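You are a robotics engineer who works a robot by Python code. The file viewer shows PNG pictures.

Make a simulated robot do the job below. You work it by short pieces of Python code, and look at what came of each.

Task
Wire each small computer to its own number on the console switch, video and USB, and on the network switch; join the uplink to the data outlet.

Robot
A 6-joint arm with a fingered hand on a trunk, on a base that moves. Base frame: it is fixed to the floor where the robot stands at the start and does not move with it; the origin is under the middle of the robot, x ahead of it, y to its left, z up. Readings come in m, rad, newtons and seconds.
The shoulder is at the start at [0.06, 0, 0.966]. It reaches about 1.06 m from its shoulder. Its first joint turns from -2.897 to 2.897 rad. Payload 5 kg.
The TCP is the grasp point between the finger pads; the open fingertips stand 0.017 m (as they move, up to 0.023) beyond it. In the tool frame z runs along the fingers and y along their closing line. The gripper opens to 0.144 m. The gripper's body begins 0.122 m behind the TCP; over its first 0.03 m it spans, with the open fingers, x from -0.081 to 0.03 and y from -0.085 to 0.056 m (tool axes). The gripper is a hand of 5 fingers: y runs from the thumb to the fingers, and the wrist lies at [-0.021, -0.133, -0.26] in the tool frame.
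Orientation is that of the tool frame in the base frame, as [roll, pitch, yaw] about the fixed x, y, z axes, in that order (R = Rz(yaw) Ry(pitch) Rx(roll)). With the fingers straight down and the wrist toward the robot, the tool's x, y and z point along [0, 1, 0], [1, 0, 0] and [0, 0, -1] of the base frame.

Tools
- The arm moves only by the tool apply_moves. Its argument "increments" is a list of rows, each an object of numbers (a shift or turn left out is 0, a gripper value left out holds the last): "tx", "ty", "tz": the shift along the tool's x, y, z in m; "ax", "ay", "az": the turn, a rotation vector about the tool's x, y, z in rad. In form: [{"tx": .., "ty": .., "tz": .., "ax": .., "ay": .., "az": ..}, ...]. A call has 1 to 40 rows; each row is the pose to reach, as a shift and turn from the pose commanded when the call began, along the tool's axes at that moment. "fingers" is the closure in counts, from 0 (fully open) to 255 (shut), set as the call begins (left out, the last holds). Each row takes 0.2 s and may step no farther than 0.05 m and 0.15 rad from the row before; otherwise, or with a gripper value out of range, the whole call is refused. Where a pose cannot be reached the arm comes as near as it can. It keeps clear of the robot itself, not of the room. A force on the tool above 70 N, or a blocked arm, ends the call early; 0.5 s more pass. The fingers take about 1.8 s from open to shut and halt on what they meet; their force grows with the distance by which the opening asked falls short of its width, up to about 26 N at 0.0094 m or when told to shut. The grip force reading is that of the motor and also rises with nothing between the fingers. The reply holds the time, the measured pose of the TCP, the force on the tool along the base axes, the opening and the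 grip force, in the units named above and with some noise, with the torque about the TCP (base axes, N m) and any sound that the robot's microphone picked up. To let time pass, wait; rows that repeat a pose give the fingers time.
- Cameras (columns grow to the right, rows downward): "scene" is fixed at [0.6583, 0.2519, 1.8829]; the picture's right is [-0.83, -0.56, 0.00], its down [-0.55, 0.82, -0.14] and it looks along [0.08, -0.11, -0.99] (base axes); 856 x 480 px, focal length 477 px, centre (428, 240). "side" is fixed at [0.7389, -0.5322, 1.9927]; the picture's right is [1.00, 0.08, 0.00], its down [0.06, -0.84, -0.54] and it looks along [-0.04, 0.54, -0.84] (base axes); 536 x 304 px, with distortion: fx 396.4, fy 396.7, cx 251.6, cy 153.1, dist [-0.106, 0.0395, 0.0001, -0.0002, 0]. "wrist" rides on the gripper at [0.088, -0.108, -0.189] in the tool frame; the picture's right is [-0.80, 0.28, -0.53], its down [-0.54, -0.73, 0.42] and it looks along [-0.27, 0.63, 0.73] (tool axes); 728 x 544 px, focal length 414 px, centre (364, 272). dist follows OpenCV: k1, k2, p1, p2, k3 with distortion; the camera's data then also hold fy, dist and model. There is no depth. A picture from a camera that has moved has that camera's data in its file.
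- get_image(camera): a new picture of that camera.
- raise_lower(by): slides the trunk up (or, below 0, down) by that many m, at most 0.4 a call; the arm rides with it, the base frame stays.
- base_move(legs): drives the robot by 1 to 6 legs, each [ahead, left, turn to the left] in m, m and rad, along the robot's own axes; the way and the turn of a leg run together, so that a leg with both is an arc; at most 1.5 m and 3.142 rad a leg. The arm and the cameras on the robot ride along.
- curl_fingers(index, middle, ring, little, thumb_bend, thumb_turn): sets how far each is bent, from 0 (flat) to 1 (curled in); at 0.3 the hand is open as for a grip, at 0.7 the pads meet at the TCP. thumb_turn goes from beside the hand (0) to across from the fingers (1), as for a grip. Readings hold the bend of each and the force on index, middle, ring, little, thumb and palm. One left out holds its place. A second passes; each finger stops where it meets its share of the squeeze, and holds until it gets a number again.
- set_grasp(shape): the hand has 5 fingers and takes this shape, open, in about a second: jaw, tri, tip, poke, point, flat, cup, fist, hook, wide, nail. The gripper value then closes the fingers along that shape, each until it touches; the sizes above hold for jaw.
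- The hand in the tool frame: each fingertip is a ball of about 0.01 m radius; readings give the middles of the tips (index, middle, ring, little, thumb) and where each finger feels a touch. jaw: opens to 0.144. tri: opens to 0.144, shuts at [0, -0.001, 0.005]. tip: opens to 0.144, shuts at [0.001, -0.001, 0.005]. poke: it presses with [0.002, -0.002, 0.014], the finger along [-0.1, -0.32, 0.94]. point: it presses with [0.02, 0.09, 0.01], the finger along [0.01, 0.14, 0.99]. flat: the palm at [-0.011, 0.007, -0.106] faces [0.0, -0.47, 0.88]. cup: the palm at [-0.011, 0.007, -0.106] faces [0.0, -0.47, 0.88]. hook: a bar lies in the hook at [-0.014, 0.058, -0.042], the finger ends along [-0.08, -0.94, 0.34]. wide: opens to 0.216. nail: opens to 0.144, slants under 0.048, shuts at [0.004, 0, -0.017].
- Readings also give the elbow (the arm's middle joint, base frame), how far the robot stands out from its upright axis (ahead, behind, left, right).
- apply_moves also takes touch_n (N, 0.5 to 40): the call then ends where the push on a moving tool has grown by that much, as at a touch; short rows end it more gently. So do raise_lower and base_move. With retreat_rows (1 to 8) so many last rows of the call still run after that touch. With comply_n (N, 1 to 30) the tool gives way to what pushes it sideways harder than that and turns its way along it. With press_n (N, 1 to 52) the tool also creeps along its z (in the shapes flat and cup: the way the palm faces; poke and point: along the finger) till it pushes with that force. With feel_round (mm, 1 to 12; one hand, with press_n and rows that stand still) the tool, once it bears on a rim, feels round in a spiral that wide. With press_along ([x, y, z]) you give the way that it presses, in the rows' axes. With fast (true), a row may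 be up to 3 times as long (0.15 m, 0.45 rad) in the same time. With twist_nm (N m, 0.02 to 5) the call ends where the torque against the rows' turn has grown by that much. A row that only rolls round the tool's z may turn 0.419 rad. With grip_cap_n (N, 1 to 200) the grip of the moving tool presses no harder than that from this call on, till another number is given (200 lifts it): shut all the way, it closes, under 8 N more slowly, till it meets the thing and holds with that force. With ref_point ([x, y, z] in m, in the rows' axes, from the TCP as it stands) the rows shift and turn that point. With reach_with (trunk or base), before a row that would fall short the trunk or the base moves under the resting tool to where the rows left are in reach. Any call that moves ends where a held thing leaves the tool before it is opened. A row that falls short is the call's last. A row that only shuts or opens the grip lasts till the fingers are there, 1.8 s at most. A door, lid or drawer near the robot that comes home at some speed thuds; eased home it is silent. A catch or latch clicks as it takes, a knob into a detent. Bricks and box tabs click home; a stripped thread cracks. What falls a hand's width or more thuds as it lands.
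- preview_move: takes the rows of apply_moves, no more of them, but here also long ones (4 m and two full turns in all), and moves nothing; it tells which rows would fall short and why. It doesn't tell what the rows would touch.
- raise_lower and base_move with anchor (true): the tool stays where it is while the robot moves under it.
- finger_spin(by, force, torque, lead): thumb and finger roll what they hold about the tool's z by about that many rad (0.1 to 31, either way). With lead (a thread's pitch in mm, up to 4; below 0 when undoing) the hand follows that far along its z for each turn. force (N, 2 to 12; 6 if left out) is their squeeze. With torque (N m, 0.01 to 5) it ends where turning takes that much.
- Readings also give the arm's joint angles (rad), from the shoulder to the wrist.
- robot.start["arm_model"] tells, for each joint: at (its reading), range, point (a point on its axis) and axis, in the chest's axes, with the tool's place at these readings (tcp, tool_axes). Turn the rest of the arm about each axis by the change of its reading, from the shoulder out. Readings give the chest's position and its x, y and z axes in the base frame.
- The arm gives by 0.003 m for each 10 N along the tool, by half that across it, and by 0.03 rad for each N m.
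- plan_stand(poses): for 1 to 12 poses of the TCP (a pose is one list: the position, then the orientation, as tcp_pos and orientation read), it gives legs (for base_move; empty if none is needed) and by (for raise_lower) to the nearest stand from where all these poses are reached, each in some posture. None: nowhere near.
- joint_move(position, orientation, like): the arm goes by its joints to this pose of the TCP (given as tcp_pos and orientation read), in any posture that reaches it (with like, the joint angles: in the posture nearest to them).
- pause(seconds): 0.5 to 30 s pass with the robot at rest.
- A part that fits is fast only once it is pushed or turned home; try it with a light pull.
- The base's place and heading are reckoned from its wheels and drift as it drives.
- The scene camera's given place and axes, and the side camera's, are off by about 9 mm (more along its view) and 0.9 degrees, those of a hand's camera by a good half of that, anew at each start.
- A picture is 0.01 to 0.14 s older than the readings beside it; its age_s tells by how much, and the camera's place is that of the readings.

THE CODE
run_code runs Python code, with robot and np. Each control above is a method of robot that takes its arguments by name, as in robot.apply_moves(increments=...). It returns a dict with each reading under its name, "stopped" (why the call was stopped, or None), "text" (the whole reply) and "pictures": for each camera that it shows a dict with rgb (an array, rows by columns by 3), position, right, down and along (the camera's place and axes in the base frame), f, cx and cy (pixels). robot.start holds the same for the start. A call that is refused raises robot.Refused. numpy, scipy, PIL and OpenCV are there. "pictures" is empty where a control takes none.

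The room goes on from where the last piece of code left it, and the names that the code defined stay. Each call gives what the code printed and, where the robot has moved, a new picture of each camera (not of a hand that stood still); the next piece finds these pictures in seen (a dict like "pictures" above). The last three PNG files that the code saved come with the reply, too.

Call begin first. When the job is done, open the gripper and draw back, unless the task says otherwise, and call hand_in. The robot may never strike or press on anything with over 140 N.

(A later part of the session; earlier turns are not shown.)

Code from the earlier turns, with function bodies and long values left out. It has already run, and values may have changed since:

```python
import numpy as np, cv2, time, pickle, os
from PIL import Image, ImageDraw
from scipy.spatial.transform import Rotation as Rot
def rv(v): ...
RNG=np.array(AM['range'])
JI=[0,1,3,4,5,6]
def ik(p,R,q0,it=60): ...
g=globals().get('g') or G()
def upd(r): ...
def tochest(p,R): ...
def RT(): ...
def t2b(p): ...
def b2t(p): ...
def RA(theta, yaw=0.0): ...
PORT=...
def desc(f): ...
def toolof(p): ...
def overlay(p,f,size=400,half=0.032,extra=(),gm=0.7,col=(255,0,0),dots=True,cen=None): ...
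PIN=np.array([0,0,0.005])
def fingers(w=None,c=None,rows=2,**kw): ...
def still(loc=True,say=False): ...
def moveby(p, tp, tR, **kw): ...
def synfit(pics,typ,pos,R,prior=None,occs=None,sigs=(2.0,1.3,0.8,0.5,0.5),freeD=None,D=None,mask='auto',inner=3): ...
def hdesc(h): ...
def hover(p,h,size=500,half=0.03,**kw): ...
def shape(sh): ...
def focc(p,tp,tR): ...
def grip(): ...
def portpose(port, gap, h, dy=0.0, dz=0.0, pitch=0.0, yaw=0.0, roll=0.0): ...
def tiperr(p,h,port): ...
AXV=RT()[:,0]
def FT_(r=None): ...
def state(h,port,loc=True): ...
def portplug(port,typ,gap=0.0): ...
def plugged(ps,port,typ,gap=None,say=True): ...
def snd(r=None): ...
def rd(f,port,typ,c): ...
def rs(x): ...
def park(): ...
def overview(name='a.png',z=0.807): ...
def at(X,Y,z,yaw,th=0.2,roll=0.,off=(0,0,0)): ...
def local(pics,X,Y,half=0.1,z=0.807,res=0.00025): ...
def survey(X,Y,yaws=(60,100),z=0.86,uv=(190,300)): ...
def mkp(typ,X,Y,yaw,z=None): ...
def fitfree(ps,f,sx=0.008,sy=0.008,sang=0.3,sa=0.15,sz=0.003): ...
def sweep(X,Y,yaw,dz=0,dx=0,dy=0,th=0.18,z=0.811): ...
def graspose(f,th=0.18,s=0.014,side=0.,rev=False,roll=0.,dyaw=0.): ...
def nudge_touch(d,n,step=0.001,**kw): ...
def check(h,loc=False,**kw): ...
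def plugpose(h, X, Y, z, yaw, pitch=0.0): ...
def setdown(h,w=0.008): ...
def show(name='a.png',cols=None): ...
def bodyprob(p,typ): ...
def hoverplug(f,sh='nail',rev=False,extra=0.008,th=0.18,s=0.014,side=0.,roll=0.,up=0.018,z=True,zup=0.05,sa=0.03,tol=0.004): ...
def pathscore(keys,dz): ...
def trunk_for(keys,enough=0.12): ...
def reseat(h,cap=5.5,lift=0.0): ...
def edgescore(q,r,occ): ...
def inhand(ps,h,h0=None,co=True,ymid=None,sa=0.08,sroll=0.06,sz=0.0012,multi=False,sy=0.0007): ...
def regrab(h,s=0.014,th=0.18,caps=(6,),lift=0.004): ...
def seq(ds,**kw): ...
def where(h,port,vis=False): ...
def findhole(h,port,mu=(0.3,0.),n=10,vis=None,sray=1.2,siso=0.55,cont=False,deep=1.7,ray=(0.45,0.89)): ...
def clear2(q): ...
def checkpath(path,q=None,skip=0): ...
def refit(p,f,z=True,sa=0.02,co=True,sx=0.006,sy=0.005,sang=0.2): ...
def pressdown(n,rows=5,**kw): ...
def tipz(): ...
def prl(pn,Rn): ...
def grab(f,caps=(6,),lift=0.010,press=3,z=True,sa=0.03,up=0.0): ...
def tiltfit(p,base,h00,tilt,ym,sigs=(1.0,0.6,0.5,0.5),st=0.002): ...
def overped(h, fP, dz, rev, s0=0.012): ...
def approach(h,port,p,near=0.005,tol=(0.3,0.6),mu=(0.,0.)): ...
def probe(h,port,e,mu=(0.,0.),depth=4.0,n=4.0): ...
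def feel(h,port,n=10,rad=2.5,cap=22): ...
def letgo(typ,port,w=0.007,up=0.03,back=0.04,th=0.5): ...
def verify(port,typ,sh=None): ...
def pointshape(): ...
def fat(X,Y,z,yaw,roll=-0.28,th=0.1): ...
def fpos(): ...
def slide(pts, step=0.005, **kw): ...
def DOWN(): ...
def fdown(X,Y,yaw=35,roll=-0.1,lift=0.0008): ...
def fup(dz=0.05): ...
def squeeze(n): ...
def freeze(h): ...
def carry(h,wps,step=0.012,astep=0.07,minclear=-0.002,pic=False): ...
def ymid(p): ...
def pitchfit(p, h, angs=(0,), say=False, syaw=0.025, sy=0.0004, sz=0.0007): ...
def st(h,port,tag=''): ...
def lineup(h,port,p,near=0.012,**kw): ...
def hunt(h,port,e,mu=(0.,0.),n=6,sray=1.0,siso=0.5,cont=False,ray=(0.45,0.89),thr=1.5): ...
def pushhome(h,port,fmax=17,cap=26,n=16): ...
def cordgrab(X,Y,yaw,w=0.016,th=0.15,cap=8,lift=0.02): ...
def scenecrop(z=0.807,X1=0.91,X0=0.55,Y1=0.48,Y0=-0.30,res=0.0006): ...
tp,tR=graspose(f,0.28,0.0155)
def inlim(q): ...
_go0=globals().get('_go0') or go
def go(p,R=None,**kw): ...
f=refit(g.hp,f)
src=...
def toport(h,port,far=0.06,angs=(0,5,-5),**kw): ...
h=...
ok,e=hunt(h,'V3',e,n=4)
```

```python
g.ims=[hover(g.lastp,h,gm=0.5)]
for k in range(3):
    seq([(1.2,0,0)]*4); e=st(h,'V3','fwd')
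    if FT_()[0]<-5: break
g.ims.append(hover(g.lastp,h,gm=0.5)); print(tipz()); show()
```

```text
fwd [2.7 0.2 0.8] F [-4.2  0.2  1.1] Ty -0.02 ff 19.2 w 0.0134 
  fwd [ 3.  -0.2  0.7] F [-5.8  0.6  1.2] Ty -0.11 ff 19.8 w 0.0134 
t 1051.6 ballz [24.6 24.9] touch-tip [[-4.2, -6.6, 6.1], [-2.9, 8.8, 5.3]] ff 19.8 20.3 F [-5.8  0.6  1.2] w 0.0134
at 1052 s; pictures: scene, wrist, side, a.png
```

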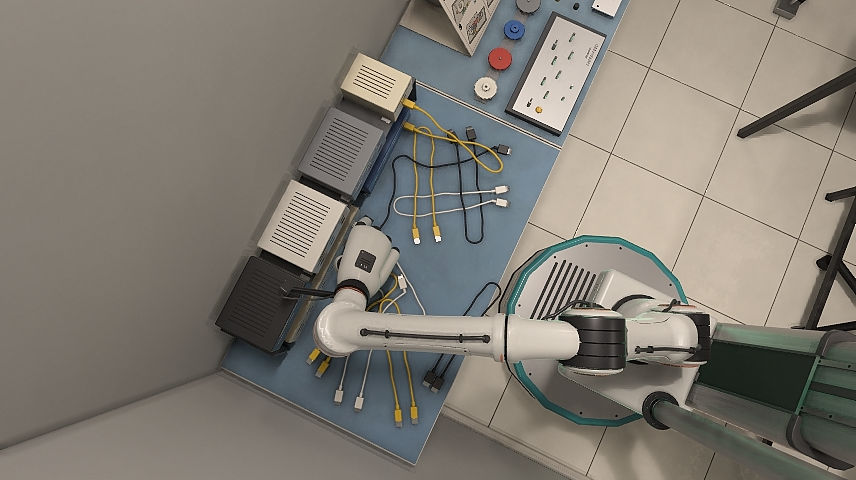

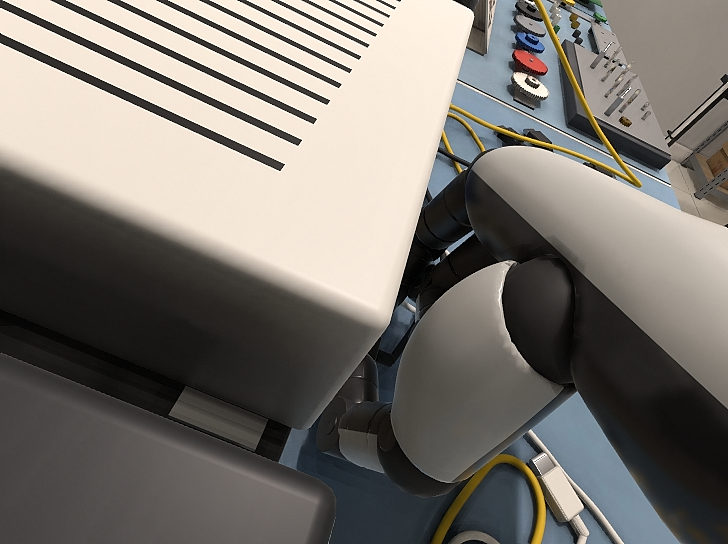

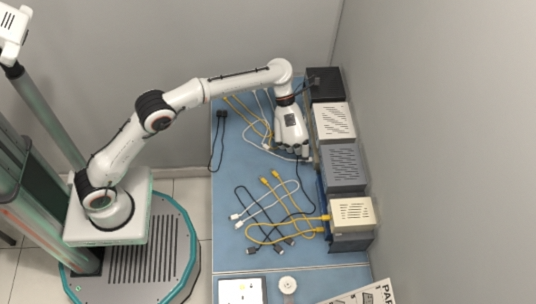

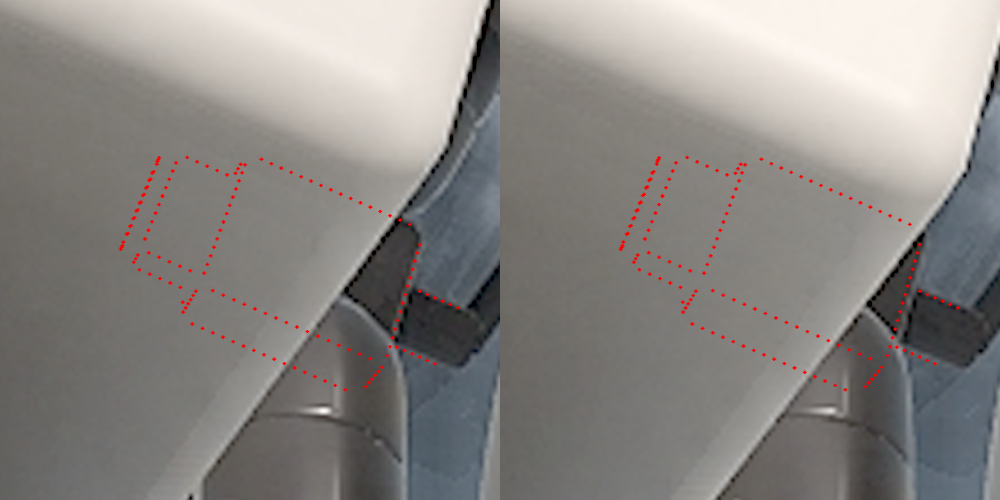

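```python
g.ims=[]; print(pushhome(h,'V3',cap=None),tipz())
```

```text
push [ 3.6 -0.   0.9] F [-9.8 -0.3  0.9] Ty -0.14 ff 19.4 w 0.0134 
  push [4.  0.4 0.9] F [-11.6  -0.8   1.2] Ty -0.16 ff 20.4 w 0.0134 
  push [5.4 0.1 1.8] F [-12.8  -0.4   0.5] Ty -0.14 ff 19.5 w 0.0135 
  push [6.6 0.3 2.5] F [-14.4   0.4   0.8] Ty -0.17 ff 18.8 w 0.0135 
  push [7.9 0.5 2.7] F [-14.1   0.3   1.1] Ty -0.13 ff 17.7 w 0.0134 
  push [10.5  0.7  3.8] F [-11.8   0.3   1.2] Ty -0.09 ff 16.7 w 0.0126 
  push [11.6  0.5  3.9] F [-11.2   1.1   1.3] Ty -0.16 ff 17.0 w 0.0126 
  push [12.9  0.5  3.7] F [-13.3  -0.9   2. ] Ty -0.14 ff 18.0 w 0.0126 
False t 1059.0 ballz [28.1 28.7] touch-tip [[-3.6, -6.6, 5.4], [-1.3, 7.6, 8.5]] ff 18.0 19.9 F [-13.3  -0.9   2. ] w 0.0126
at 1059 s; pictures: scene, wrist, side
```

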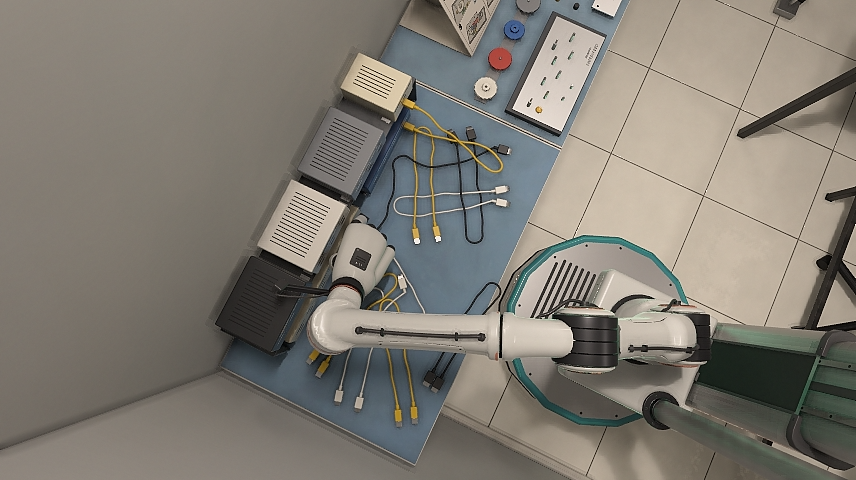

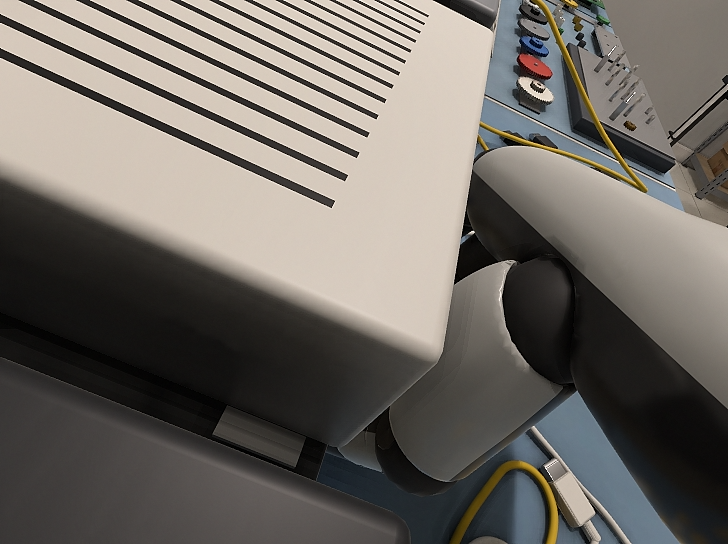

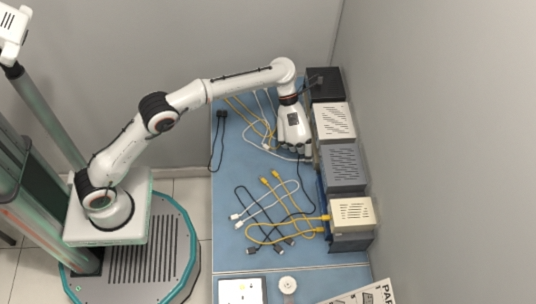

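```python
g.ims=[]; letgo('K','V3'); f=verify('V3','K'); g.ims.append(overlay(g.pics[-1],f,500,0.035,dots=False)); show()
```

```text
V3 gap 2.3 mm off [ 0.2 -0.3] ypr [ 0.1 -0.9  0.8] rms 0.10
at 1065 s; pictures: scene, wrist, side, a.png
```

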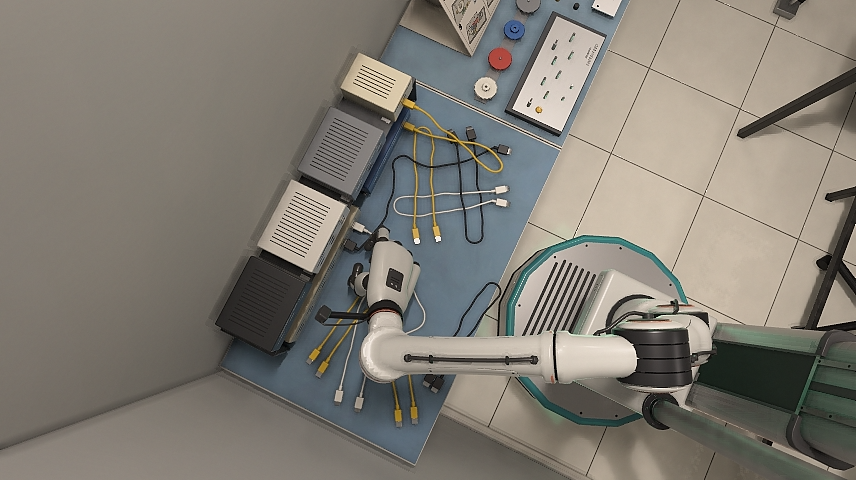

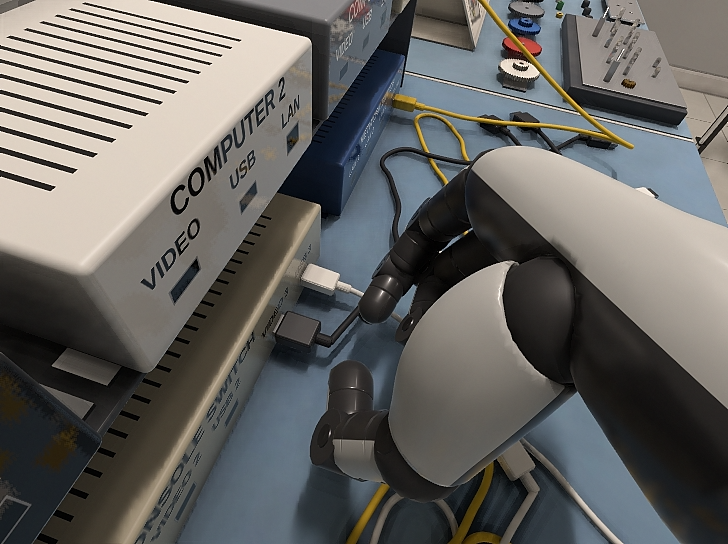

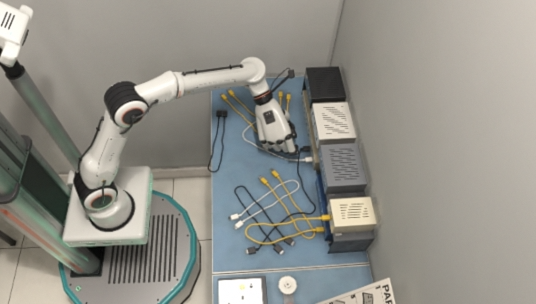

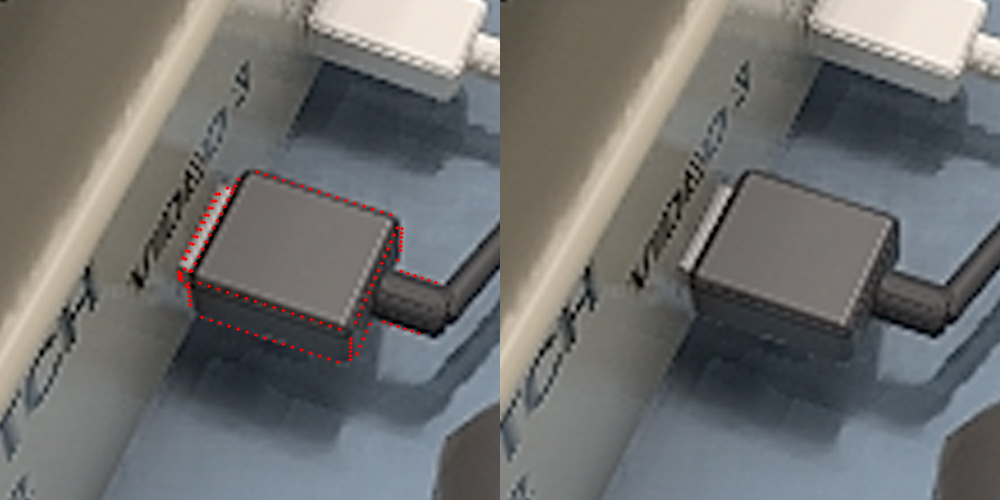

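```python
src=r'''
def finish(port,typ,gap,th=0.5,s=0.0165,w=0.008,fmax=18,yaw=0.,roll=0.,cap=24):
    y,z=PORT[port]; c=np.array([0.9-gap-s,y,z]); R=rv(AXV*roll)@RA(th,yaw); pose=lambda d:(t2b(c+d)-R@(np.array([0,-0.0005,0.005])),R)
    if g.shape!='tip':
        go(*[(g.p+RT()@[min(0,0.83-b2t(g.p)[0]),0,max(0,z+0.05-g.p[2])],g.R)][0],minclear=-0.01,say=False); shape('tip')
    fingers(g.DIM[typ][1]+w,grip_cap_n=200)
    go(*pose(np.array([-0.012,0,0.035])),step=0.01,minclear=-0.002,say=False); go(*pose(np.array([-0.002,0,0.018])),step=0.005,minclear=-0.004,say=False)
    p=still(); r=moveby(p,*pose(np.zeros(3)),step=0.003,minclear=-0.012,touch_n=4,say=False)
    for it in range(2):
        p=still(); a,A=toolof(p); m=(p['tips'][0]+p['tips'][4])/2+[0,0.0006,0]; e=(b2t(a+A@m)-c)*1000; print('  pinch err',e.round(1),'F',FT_().round(1),g.r['finger forces'])
        if abs(e[1])<0.6 and abs(e[2])<1.0 and abs(e[0])<1.5: break
        seq([tuple(-e*0.85)]*3)
    f=plugged(p,port,typ,gap=gap); g.ims.append(overlay(p,f,500,0.035))
    fingers(c=255,rows=4,grip_cap_n=8); fingers(c=255,rows=3,grip_cap_n=cap); g.cap=cap; print('  shut',tipz()); g.snap=False; x0=None
    for k in range(16):
        F=FT_(); d=np.clip(F[1:]*0.3,-0.5,0.5); seq([(1.4,*d)]*4); s_=snd(); g.snap|=any('snap' in x for x in s_)
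        x=b2t(g.p+g.R@PIN); x0=x if x0 is None else x0; print('  push',((x-x0)*1000).round(1),FT_().round(1),g.r['finger forces'][0],g.r['width'],s_ or '')
        if FT_()[0]<-(fmax if (g.snap or gap<0.0012) else fmax+6) or (x-x0)[0]>gap+0.005: break
    return g.snap
'''
open('lib21.py','a').write(src); exec(src)
g.ims=[]; print(finish('V3','K',0.0023)); letgo('K','V3',w=0.008); f=verify('V3','K'); show()
```

```text
pinch err [0.5 1.5 0.8] F [ 0.1 -0.1 -0.2] [0.0, 0.1, 0.1, 0.0, 0.0, 0.1]
  pinch err [0.  0.1 0.8] F [0.1 0.2 0.3] [1.5, 0.0, 0.0, 0.1, 0.0, 0.1]
V3 gap 2.5 mm off [ 0.2 -0.2] ypr [-0.4 -0.7  1. ] rms 0.09
  shut t 1078.5 ballz [18.1 18.3] touch-tip [[-0.3, -7.0, 1.0], [-0.5, 7.9, -0.4]] ff 23.1 23.0 F [-0.2 -0.3 -0.5] w 0.0148
  push [0. 0. 0.] [-2.8 -0.4  0.2] 23.6 0.0147 
  push [-0.9  2.  -2.8] [-5.6  0.1  1.1] 23.5 0.0142 
  push [-0.8  1.6 -2.6] [-8.1  0.3  0.8] 23.1 0.0142 
  push [ 1.   0.6 -1.3] [-10.7   0.    0.3] 23.3 0.0142 ['heard: snap']
  push [ 2.5  0.1 -1.4] [-11.5   0.    0.3] 23.1 0.0142 
  push [ 2.5  2.2 -2.1] [-14.8  -0.9  -0. ] 23.5 0.0142 
  push [ 2.8  2.2 -2.4] [-17.3  -0.   -0.2] 23.3 0.0142 
  push [ 3.6  1.2 -1.3] [-17.8   0.9  -0. ] 23.2 0.0142 
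  push [ 5.4  2.1 -1. ] [-18.    1.5   1.4] 23.4 0.0143 
  push [ 5.   1.2 -0.1] [-19.6   1.4   1.6] 23.7 0.0143 
True
V3 gap 0.1 mm off [ 0.1 -0.3] ypr [ 1.  -0.2  1. ] rms 0.10
at 1095 s; pictures: scene, wrist, side, a.png
```

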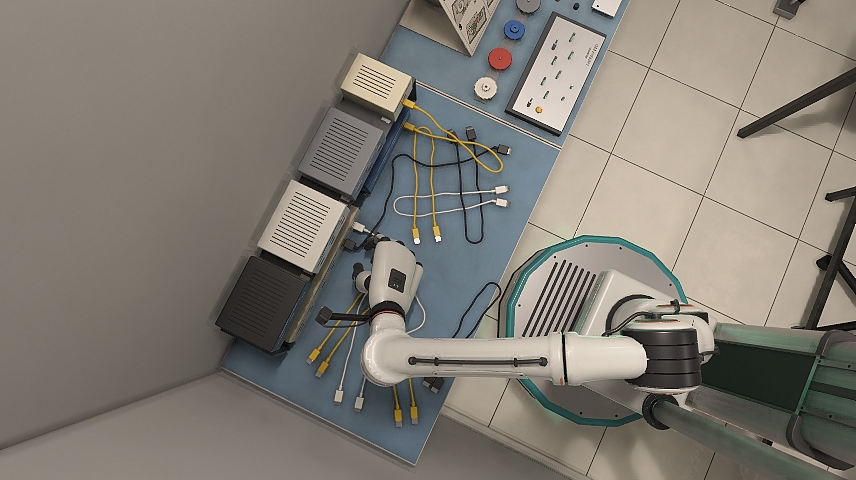

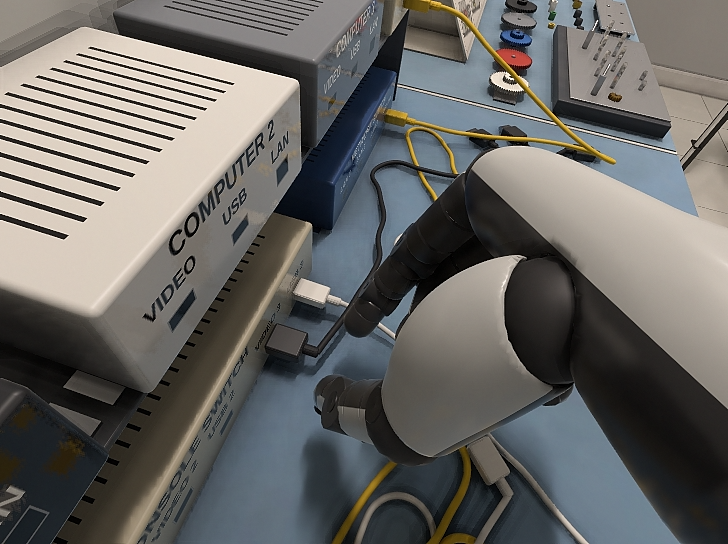

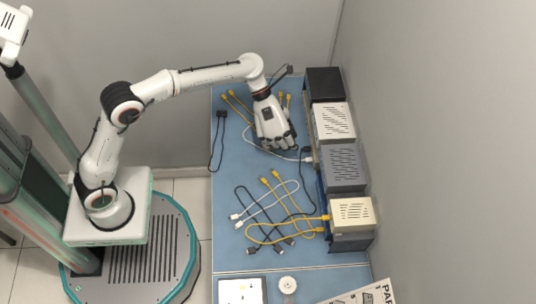

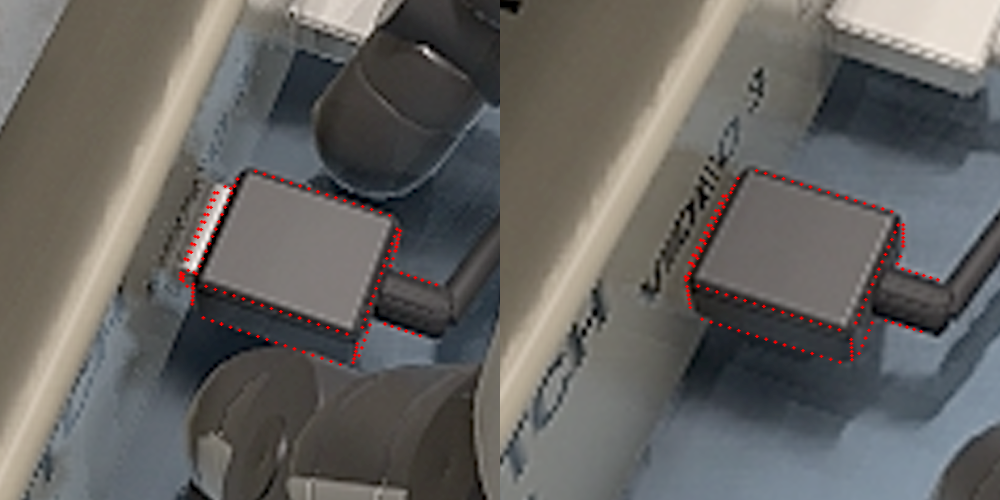

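```python
g.ims=[]
go(g.p+RT()@[-0.04,0,0.04],minclear=0.0,say=False); pointshape()
print(trunk_for([fat(0.745,0.022,0.86,30,-0.1),fat(0.745,0.022,0.81,30,-0.1),fat(0.70,0.0,0.81,30,-0.1)]))
fdown(0.750,0.017,yaw=30); slide([(0.705,-0.003)],step=0.005,touch_n=5); slide([(0.712,0.0)]); fup(0.06)
p1=survey(0.74,0.02,yaws=(30,),z=0.89,uv=(200,270))[0]
Image.fromarray(local([p1],0.74,0.01,0.11,res=0.0003)).save('a.png')
```

```text
0.39122601907826626
finger down [0.7508 0.0159 0.8088] [-0.9  0.6  2.1]
at 1113 s; pictures: scene, wrist, side, a.png
```

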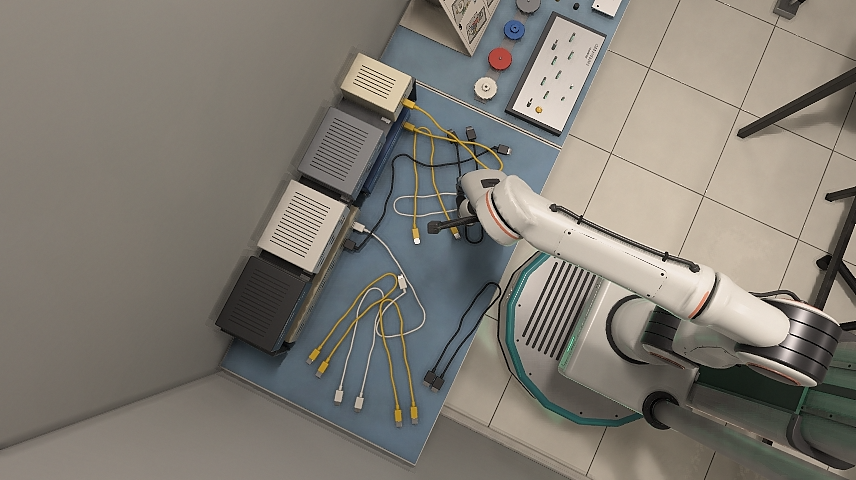

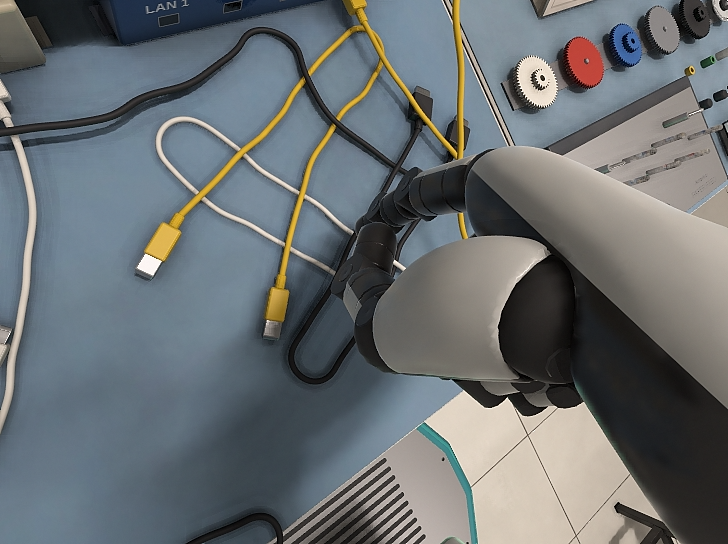

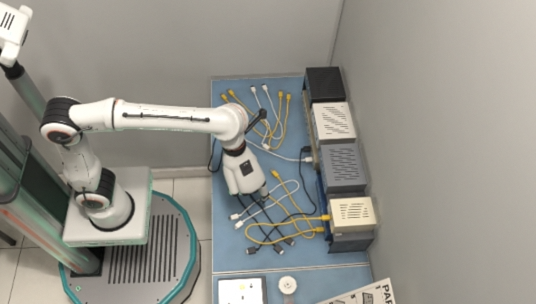

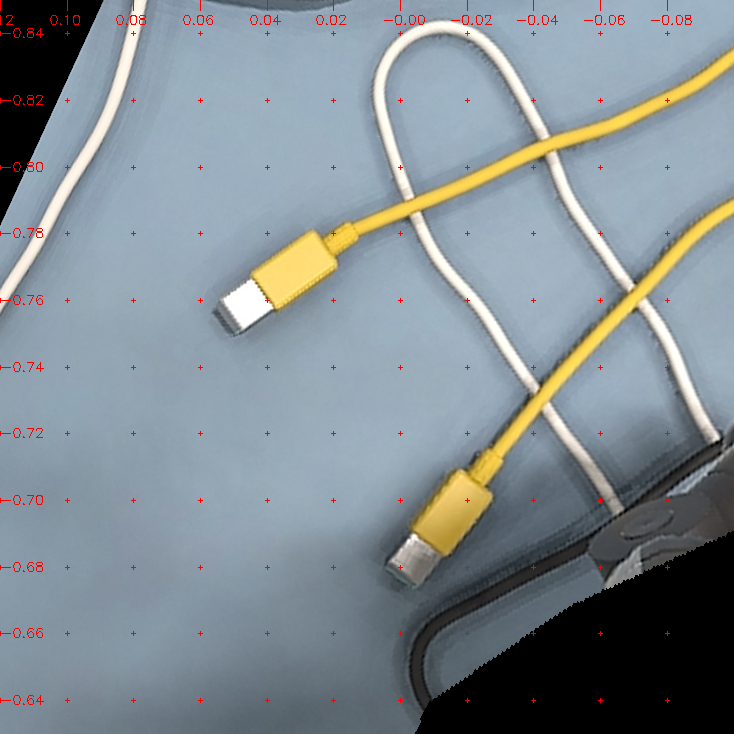

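```python
src=r'''
def pick(typ,X,Y,yaw,th=0.28,s=0.0155,keys=(),tol=0.007,sq=9,**kw):
    f=mkp(typ,X,Y,yaw); rev=kw.get('rev',False)
    if g.shape!='nail':
        if g.p[2]<0.87: go(g.p+[0,0,0.88-g.p[2]],minclear=-0.04,say=False)
        shape('nail')
    tp,tR=graspose(f,th,s,rev=rev)
    print('trunk',round(trunk_for([(tp+[0,0,0.05],tR),(tp,tR)]+list(keys)),2))
    f=hoverplug(f,th=th,s=s,tol=tol,**kw); g.f=f
    h=grab(f,caps=(5,10),lift=0.012); g.cap=10
    if h is None: show(); raise RuntimeError('not down')
    if sq: squeeze(sq); h=check(h)
    return freeze(h)
'''
open('lib22.py','w').write(src); exec(src)
g.ims=[]
h=pick('Y',0.762,0.041,124,th=0.45,s=0.016,keys=[at(0.76,-0.05,0.85,60,0.45),at(0.88,-0.13,0.825,0,0.45)]); show()
```

```text
trunk 0.29
hover Y pos [0.7613 0.0417 0.8059] yaw/pitch/roll [125.5  -0.4   0.9] n 1 rms 0.36 sd [0.13 0.14 0.26] moved 0.0010 0.03 edge 69 loc (16, 0.54, array([ 0.3, -0.6, -0.5,  0.4,  0.1, -0.8])) w 0.0214
down t 1128.7 ballz [ 9.3 11.5] touch-tip [[-6.6, -7.1, 8.4], [-4.5, 7.4, 12.6]] ff 2.3 0.7 F [0.2 0.3 2.5] w 0.0228 [2.3, 0.1, 0.0, 0.0, 0.7, 0.0]
height fix -0.0004
open  Y tilt 24.8 yaw -0.5 roll 1.2 pinch(mm) [-14.5  -1.    5.7] tip [26.  -1.4 -0.2] rms 0.29 sd [0.11 0.12 0.26 0.57 0.81 0.52]
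shut  Y tilt 25.2 yaw 2.4 roll 1.4 pinch(mm) [-14.8  -0.4   5.6] tip [26.2  0.6 -0.1] rms 0.27 sd [0.18 0.22 0.32 0.91 1.01 0.64] 
 t 1131.3 ballz [ 9.4 11.7] touch-tip [[-0.8, -8.5, 0.3], [-2.0, 6.1, 2.4]] ff 6.4 7.7 F [-0.5 -0.2  2.1] w 0.0097
held  Y tilt 26.3 yaw 1.9 roll 2.4 pinch(mm) [-14.7  -0.6   5.4] tip [25.9  0.1  0.2] rms 0.26 sd [0.2  0.27 0.38 0.86 1.   0.65] ff 3.5 3.4 w 0.0096
t 1133.0 ballz [20.5 22.4] touch-tip [[1.2, -6.7, 0.8], [-0.6, 8.8, 1.6]] ff 3.5 3.4 F [-0.1 -0.2 -0.2] w 0.0096
cap 26.0 t 1133.9 ballz [21.2 22. ] touch-tip [[0.1, -6.6, 0.6], [-0.2, 8.0, 0.3]] ff 10.2 10.1 F [ 0.2 -0.  -0.2] w 0.0078
held  Y tilt 25.6 yaw -0.2 roll 2.2 pinch(mm) [-15.2  -0.5   5.1] tip [26.6 -0.8 -0.2] rms 0.32 sd [0.19 0.25 0.36 0.8  1.   0.66] ff 10.1 10.0 w 0.0077
at 1134 s; pictures: scene, wrist, side, a.png
```

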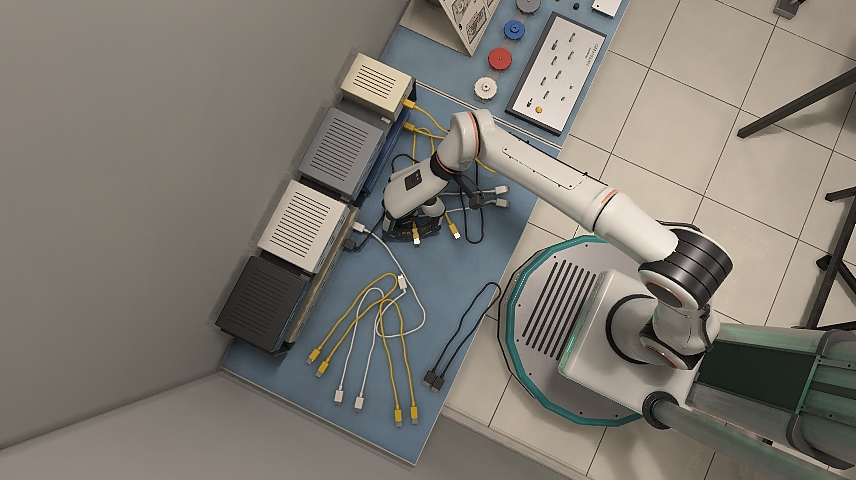

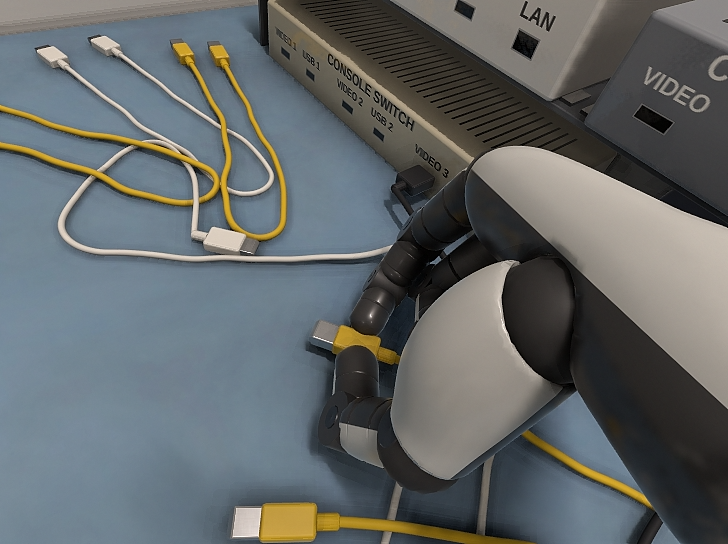

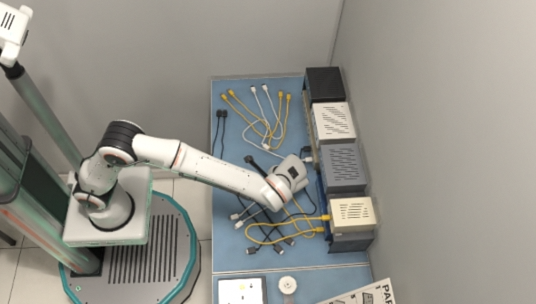

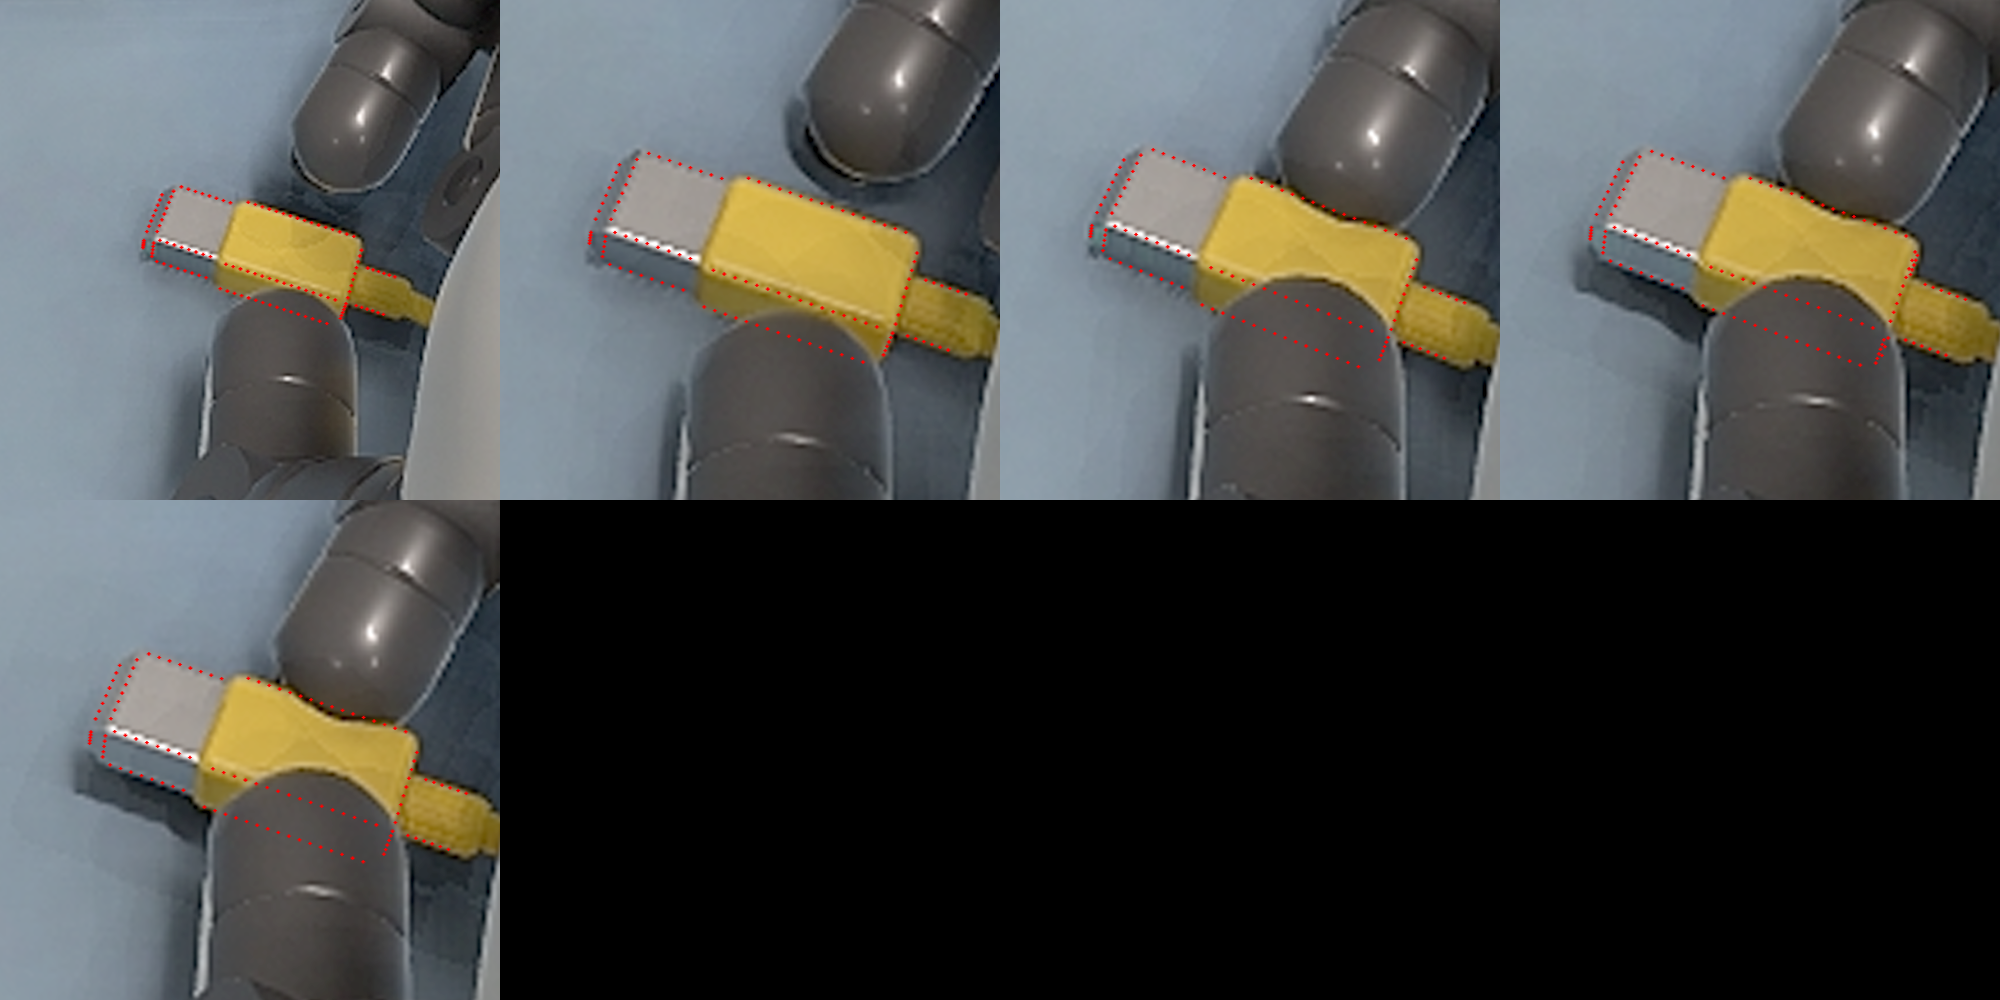

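```python
g.ims=[]
h=carry(h,[(0.75,0.02,0.85,90),(0.76,-0.03,0.855,45),(0.80,-0.09,0.845,10)])
if not g.lost:
    h=toport(h,'L3',far=0.04); h=lineup(h,'L3',g.lastp,near=0.010)
print(tipz(),g.r['finger forces']); show()
```

```text
(0.75, 0.02, 0.85, 90) t 1136.7 ballz [51.2 53.7] touch-tip [[-2.6, -6.0, 1.5], [-3.3, 8.5, 5.6]] ff 21.8 21.7 F [-0.3 -0.9  0.1] w 0.0069
  (0.76, -0.03, 0.855, 45) t 1139.7 ballz [61.2 62. ] touch-tip [[-3.1, -5.8, 4.1], [-2.2, 8.7, 4.6]] ff 20.5 20.5 F [ 0.2 -0.4  0.4] w 0.0077
  (0.8, -0.09, 0.845, 10) t 1142.1 ballz [48.3 48.7] touch-tip [[-2.5, -6.8, 1.9], [-1.4, 7.1, 4.5]] ff 15.1 15.4 F [-0.2  0.6 -0.5] w 0.0074
  far  Y tilt 25.9 yaw -1.8 roll 3.4 pinch(mm) [-15.2  -0.6   5.7] tip [26.3 -1.8  0.4] rms 0.34 sd [0 [-39.    0.8  -0.4] [1.7 0.2 1.1] (12, 0.43, array([ 0.4, -0.2, -0. , -0.8, -0.4, -0.5]))
  line Y tilt 26.1 yaw -2.1 roll 3.1 pinch(mm) [-15.2  -0.6   5.8] tip [26.1 -1.9  0.5] rms 0.35 sd [0 [-9.7 -0.5 -0.4] [ 0.1  0.2 -0.1] (13, 0.55, array([ 0.3, -1. ,  0.3,  1.7, -0.4, -1. ]))
t 1147.6 ballz [23.8 24.2] touch-tip [[-2.5, -8.1, 1.6], [-1.1, 7.7, 2.8]] ff 10.4 10.6 F [-0.2 -0.1 -0.6] w 0.0073 [10.4, 0.0, 0.0, 0.0, 10.6, 0.0]
at 1148 s; pictures: scene, wrist, side, a.png
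```

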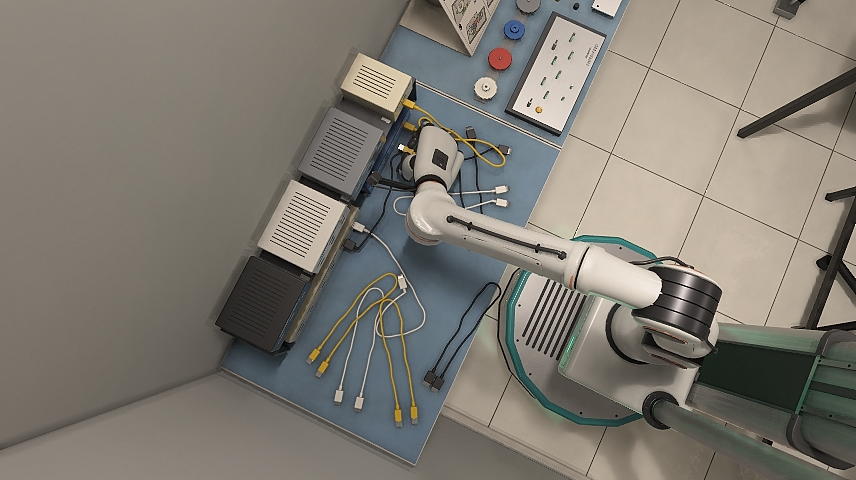

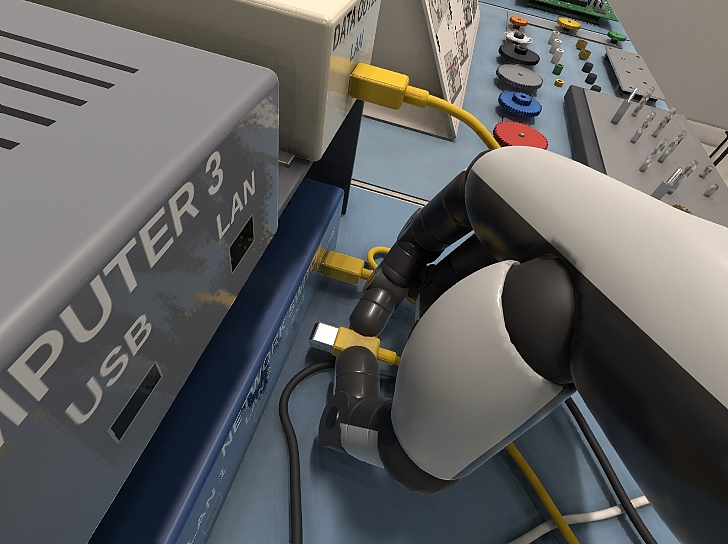

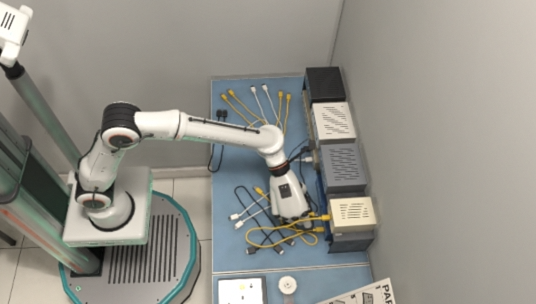

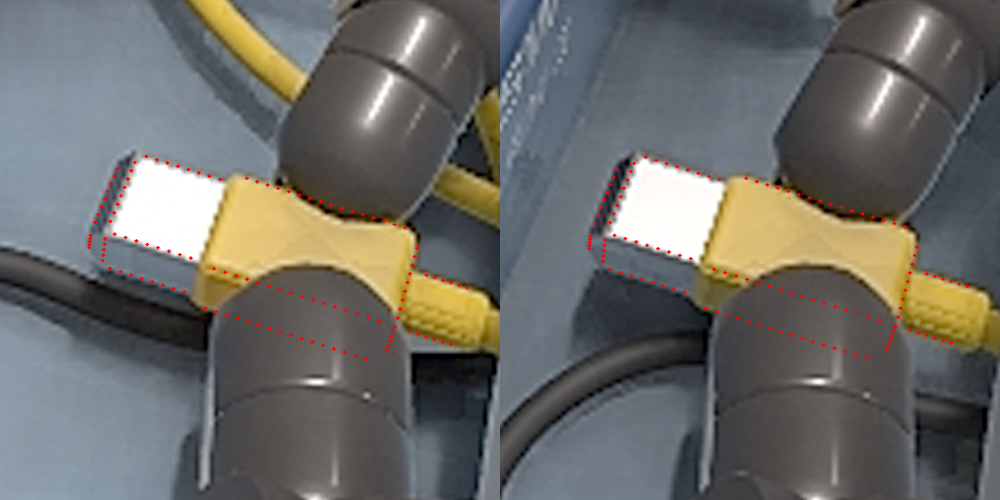

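```python
src=r'''
def pushhome(h,port,fmax=16,cap=26,n=16,nullz=0.,extra=3.5):
    g.snap=False; w0=g.r['width']; z0=None
    if cap and cap!=g.cap: fingers(c=255,rows=2,grip_cap_n=cap); g.cap=cap
    e,_,_=where(h,port); z0=e[2]
    for k in range(n):
        F=FT_(); d=np.clip(F[1:]*0.4,-0.6,0.6)
        if not nullz: d[1]=np.clip((min(z0,0.5)-e[2])*0.5,-0.5,0.5)
        seq([(1.4,*d)]*4); e=st(h,port,'push')
        if FT_()[0]<-(fmax if g.snap else fmax+3) or e[0]>h['D'][3]*1000+extra: break
        if g.r['width']<w0-0.002 or g.r['finger forces'][0]<1: print('GRIP CHANGED'); break
    return g.snap
'''
open('lib22.py','a').write(src); exec(src)
g.ims=[]; e=approach(h,'L3',g.lastp,near=0.004); ok,e=hunt(h,'L3',e,n=4); print(ok); g.ims.append(hover(g.lastp,h))
if ok and e[0]>2.8:
    print(pushhome(h,'L3')); g.ims.append(hover(g.lastp,h))
show()
```

```text
near [-3.8 -0.1  0.2] [ 0.1  0.2 -0. ] (14, 0.73, array([-0.9, -0.4, -0. ,  0.3, -0.7, -0.4]))
  try (-0.0,-0.0) stop [ 2.8 -0.1  0.1] F [-0.5  0.1  0.8] Ty -0.03 ff 12.0 w 0.0064 
True
  push [ 3.1 -0.7 -0.4] F [-4.6 -1.4  0.5] Ty -0.06 ff 23.8 w 0.006 
  push [ 3.7 -1.1  0. ] F [-8.1 -2.3  0.8] Ty -0.11 ff 23.6 w 0.006 
  push [ 4.7 -1.4  0.4] F [-9.7 -2.2  1.2] Ty -0.09 ff 23.8 w 0.006 
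  push [ 5.8 -1.9  0.7] F [-10.8  -1.5   0.6] Ty -0.12 ff 23.1 w 0.006 
  push [ 6.3 -2.   0.7] F [-12.4  -0.8   2. ] Ty -0.15 ff 23.7 w 0.0058 
  push [ 7.1 -2.   0.4] F [-14.5   0.3   3. ] Ty -0.21 ff 23.9 w 0.006 
  push [ 8.3 -1.9  0.5] F [-13.2   0.2   2. ] Ty -0.19 ff 23.2 w 0.006 
  push [ 9.7 -1.9  1.1] F [-16.6   1.5   2.5] Ty -0.19 ff 22.6 w 0.0061 
  push [10.1 -1.7  1. ] F [-18.2   0.5   3.2] Ty -0.20 ff 23.5 w 0.0061 
  push [10.2 -1.7  0.5] F [-19.1   0.5   4.5] Ty -0.20 ff 24.5 w 0.0065 
False
at 1163 s; pictures: scene, wrist, side, a.png
```

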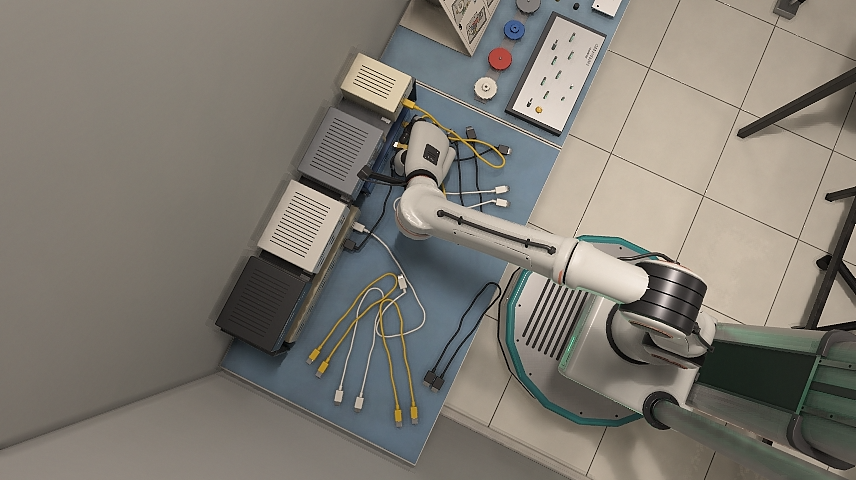

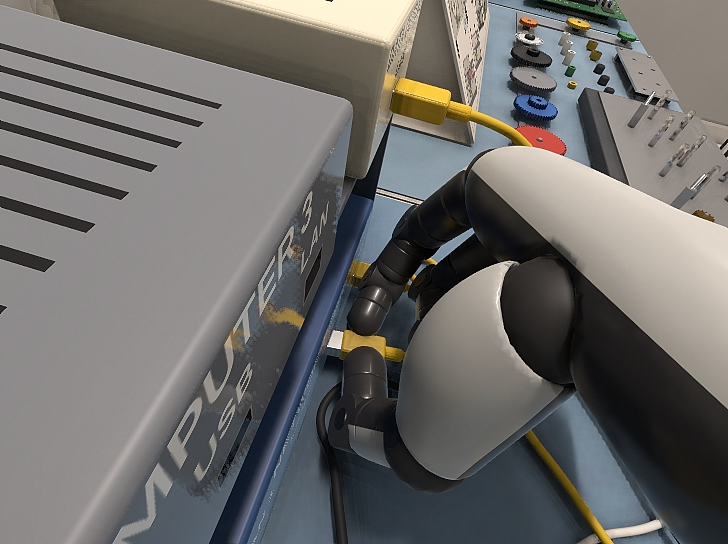

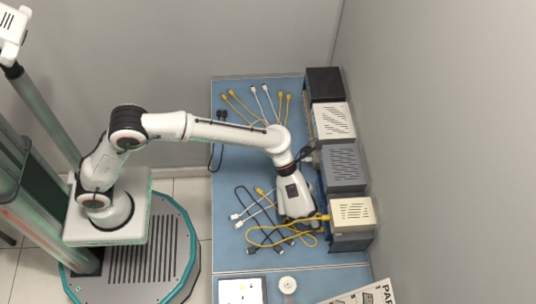

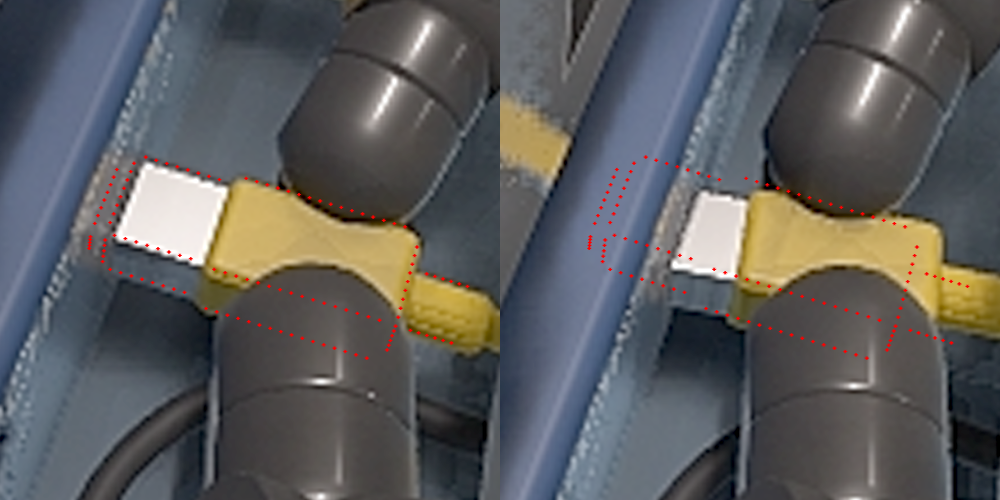

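```python
g.ims=[]
for k in range(3):
    F=FT_()
    if F[0]>-3: break
    seq([(F[0]/3.0,0,0)]*4); st(h,'L3','ease')
p=still()
def crook(p,port,typ,gap,starts=((0,0),(6,0),(-6,0),(0,8),(0,-8))):
    occ=focc(p,*toolof(p)); m=t2b((0.9,*PORT[port])); out=[]
    def pr(pn,Rn):
        d=Rn.T@(m-pn); w=Rot.from_matrix(RT().T@Rn).as_rotvec(); return np.r_[d[1]/0.0003,d[2]/0.0003,w[0]/0.03,w[1:]/0.2]
    for yw,pt in starts:
        R=RT()@rv([0,0,np.radians(yw)])@rv([0,np.radians(pt),0]); gp=gap
        for it in range(3):
            f=synfit([p],typ,m-R[:,0]*gp,R,prior=pr,occs=[occ],sigs=(1.2,0.7,0.5)[it:],D=portplug(port,typ,gp)['D']); R=f['R']; gp=(R.T@(m-f['pos']))[0]
        f['gap']=gp; f['edge']=edgescore(p,f,occ); out.append(f); print('gap %.1f'%(gp*1000),Rot.from_matrix(RT().T@R).as_euler('ZYX',degrees=True).round(1),'rms %.2f edge %.0f'%(f['rms'],f['edge']))
    return max(out,key=lambda f:f['edge']-100*f['rms'])
f=crook(p,'L3','Y',0.008); g.ims=[overlay(p,f,600,0.03,dots=False),overlay(p,f,600,0.03)]; print(tipz()); a,A=toolof(p); print('pinch',((b2t(a+A@(PIN+[0,ymid(p),0]))-[0.9,*PORT['L3']])*1000).round(1)); show()
```

```text
ease [ 9.2 -1.4  0.5] F [-3.5 -2.1  2.8] Ty -0.09 ff 24.8 w 0.0052 
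  ease [ 8.8 -1.2  0.4] F [-0.8 -1.7  2.7] Ty -0.03 ff 24.8 w 0.0051 
gap 6.4 [ 6.3 -2.1  1.9] rms 0.39 edge 40
gap 6.4 [ 6.2 -2.1  1.9] rms 0.39 edge 40
gap 6.4 [ 3.6 -4.   0.2] rms 0.48 edge 33
gap 6.4 [ 6.3 -2.   1.9] rms 0.39 edge 40
gap 6.5 [ 2.7 -4.7  0.3] rms 0.49 edge 33
t 1165.0 ballz [25.1 24.4] touch-tip [[-3.3, -6.7, 3.5], [-3.6, 7.0, 8.4]] ff 24.7 22.9 F [-0.7 -1.8  3. ] w 0.0051
pinch [-19.5  -1.9   6.1]
at 1165 s; pictures: scene, wrist, side, a.png
```

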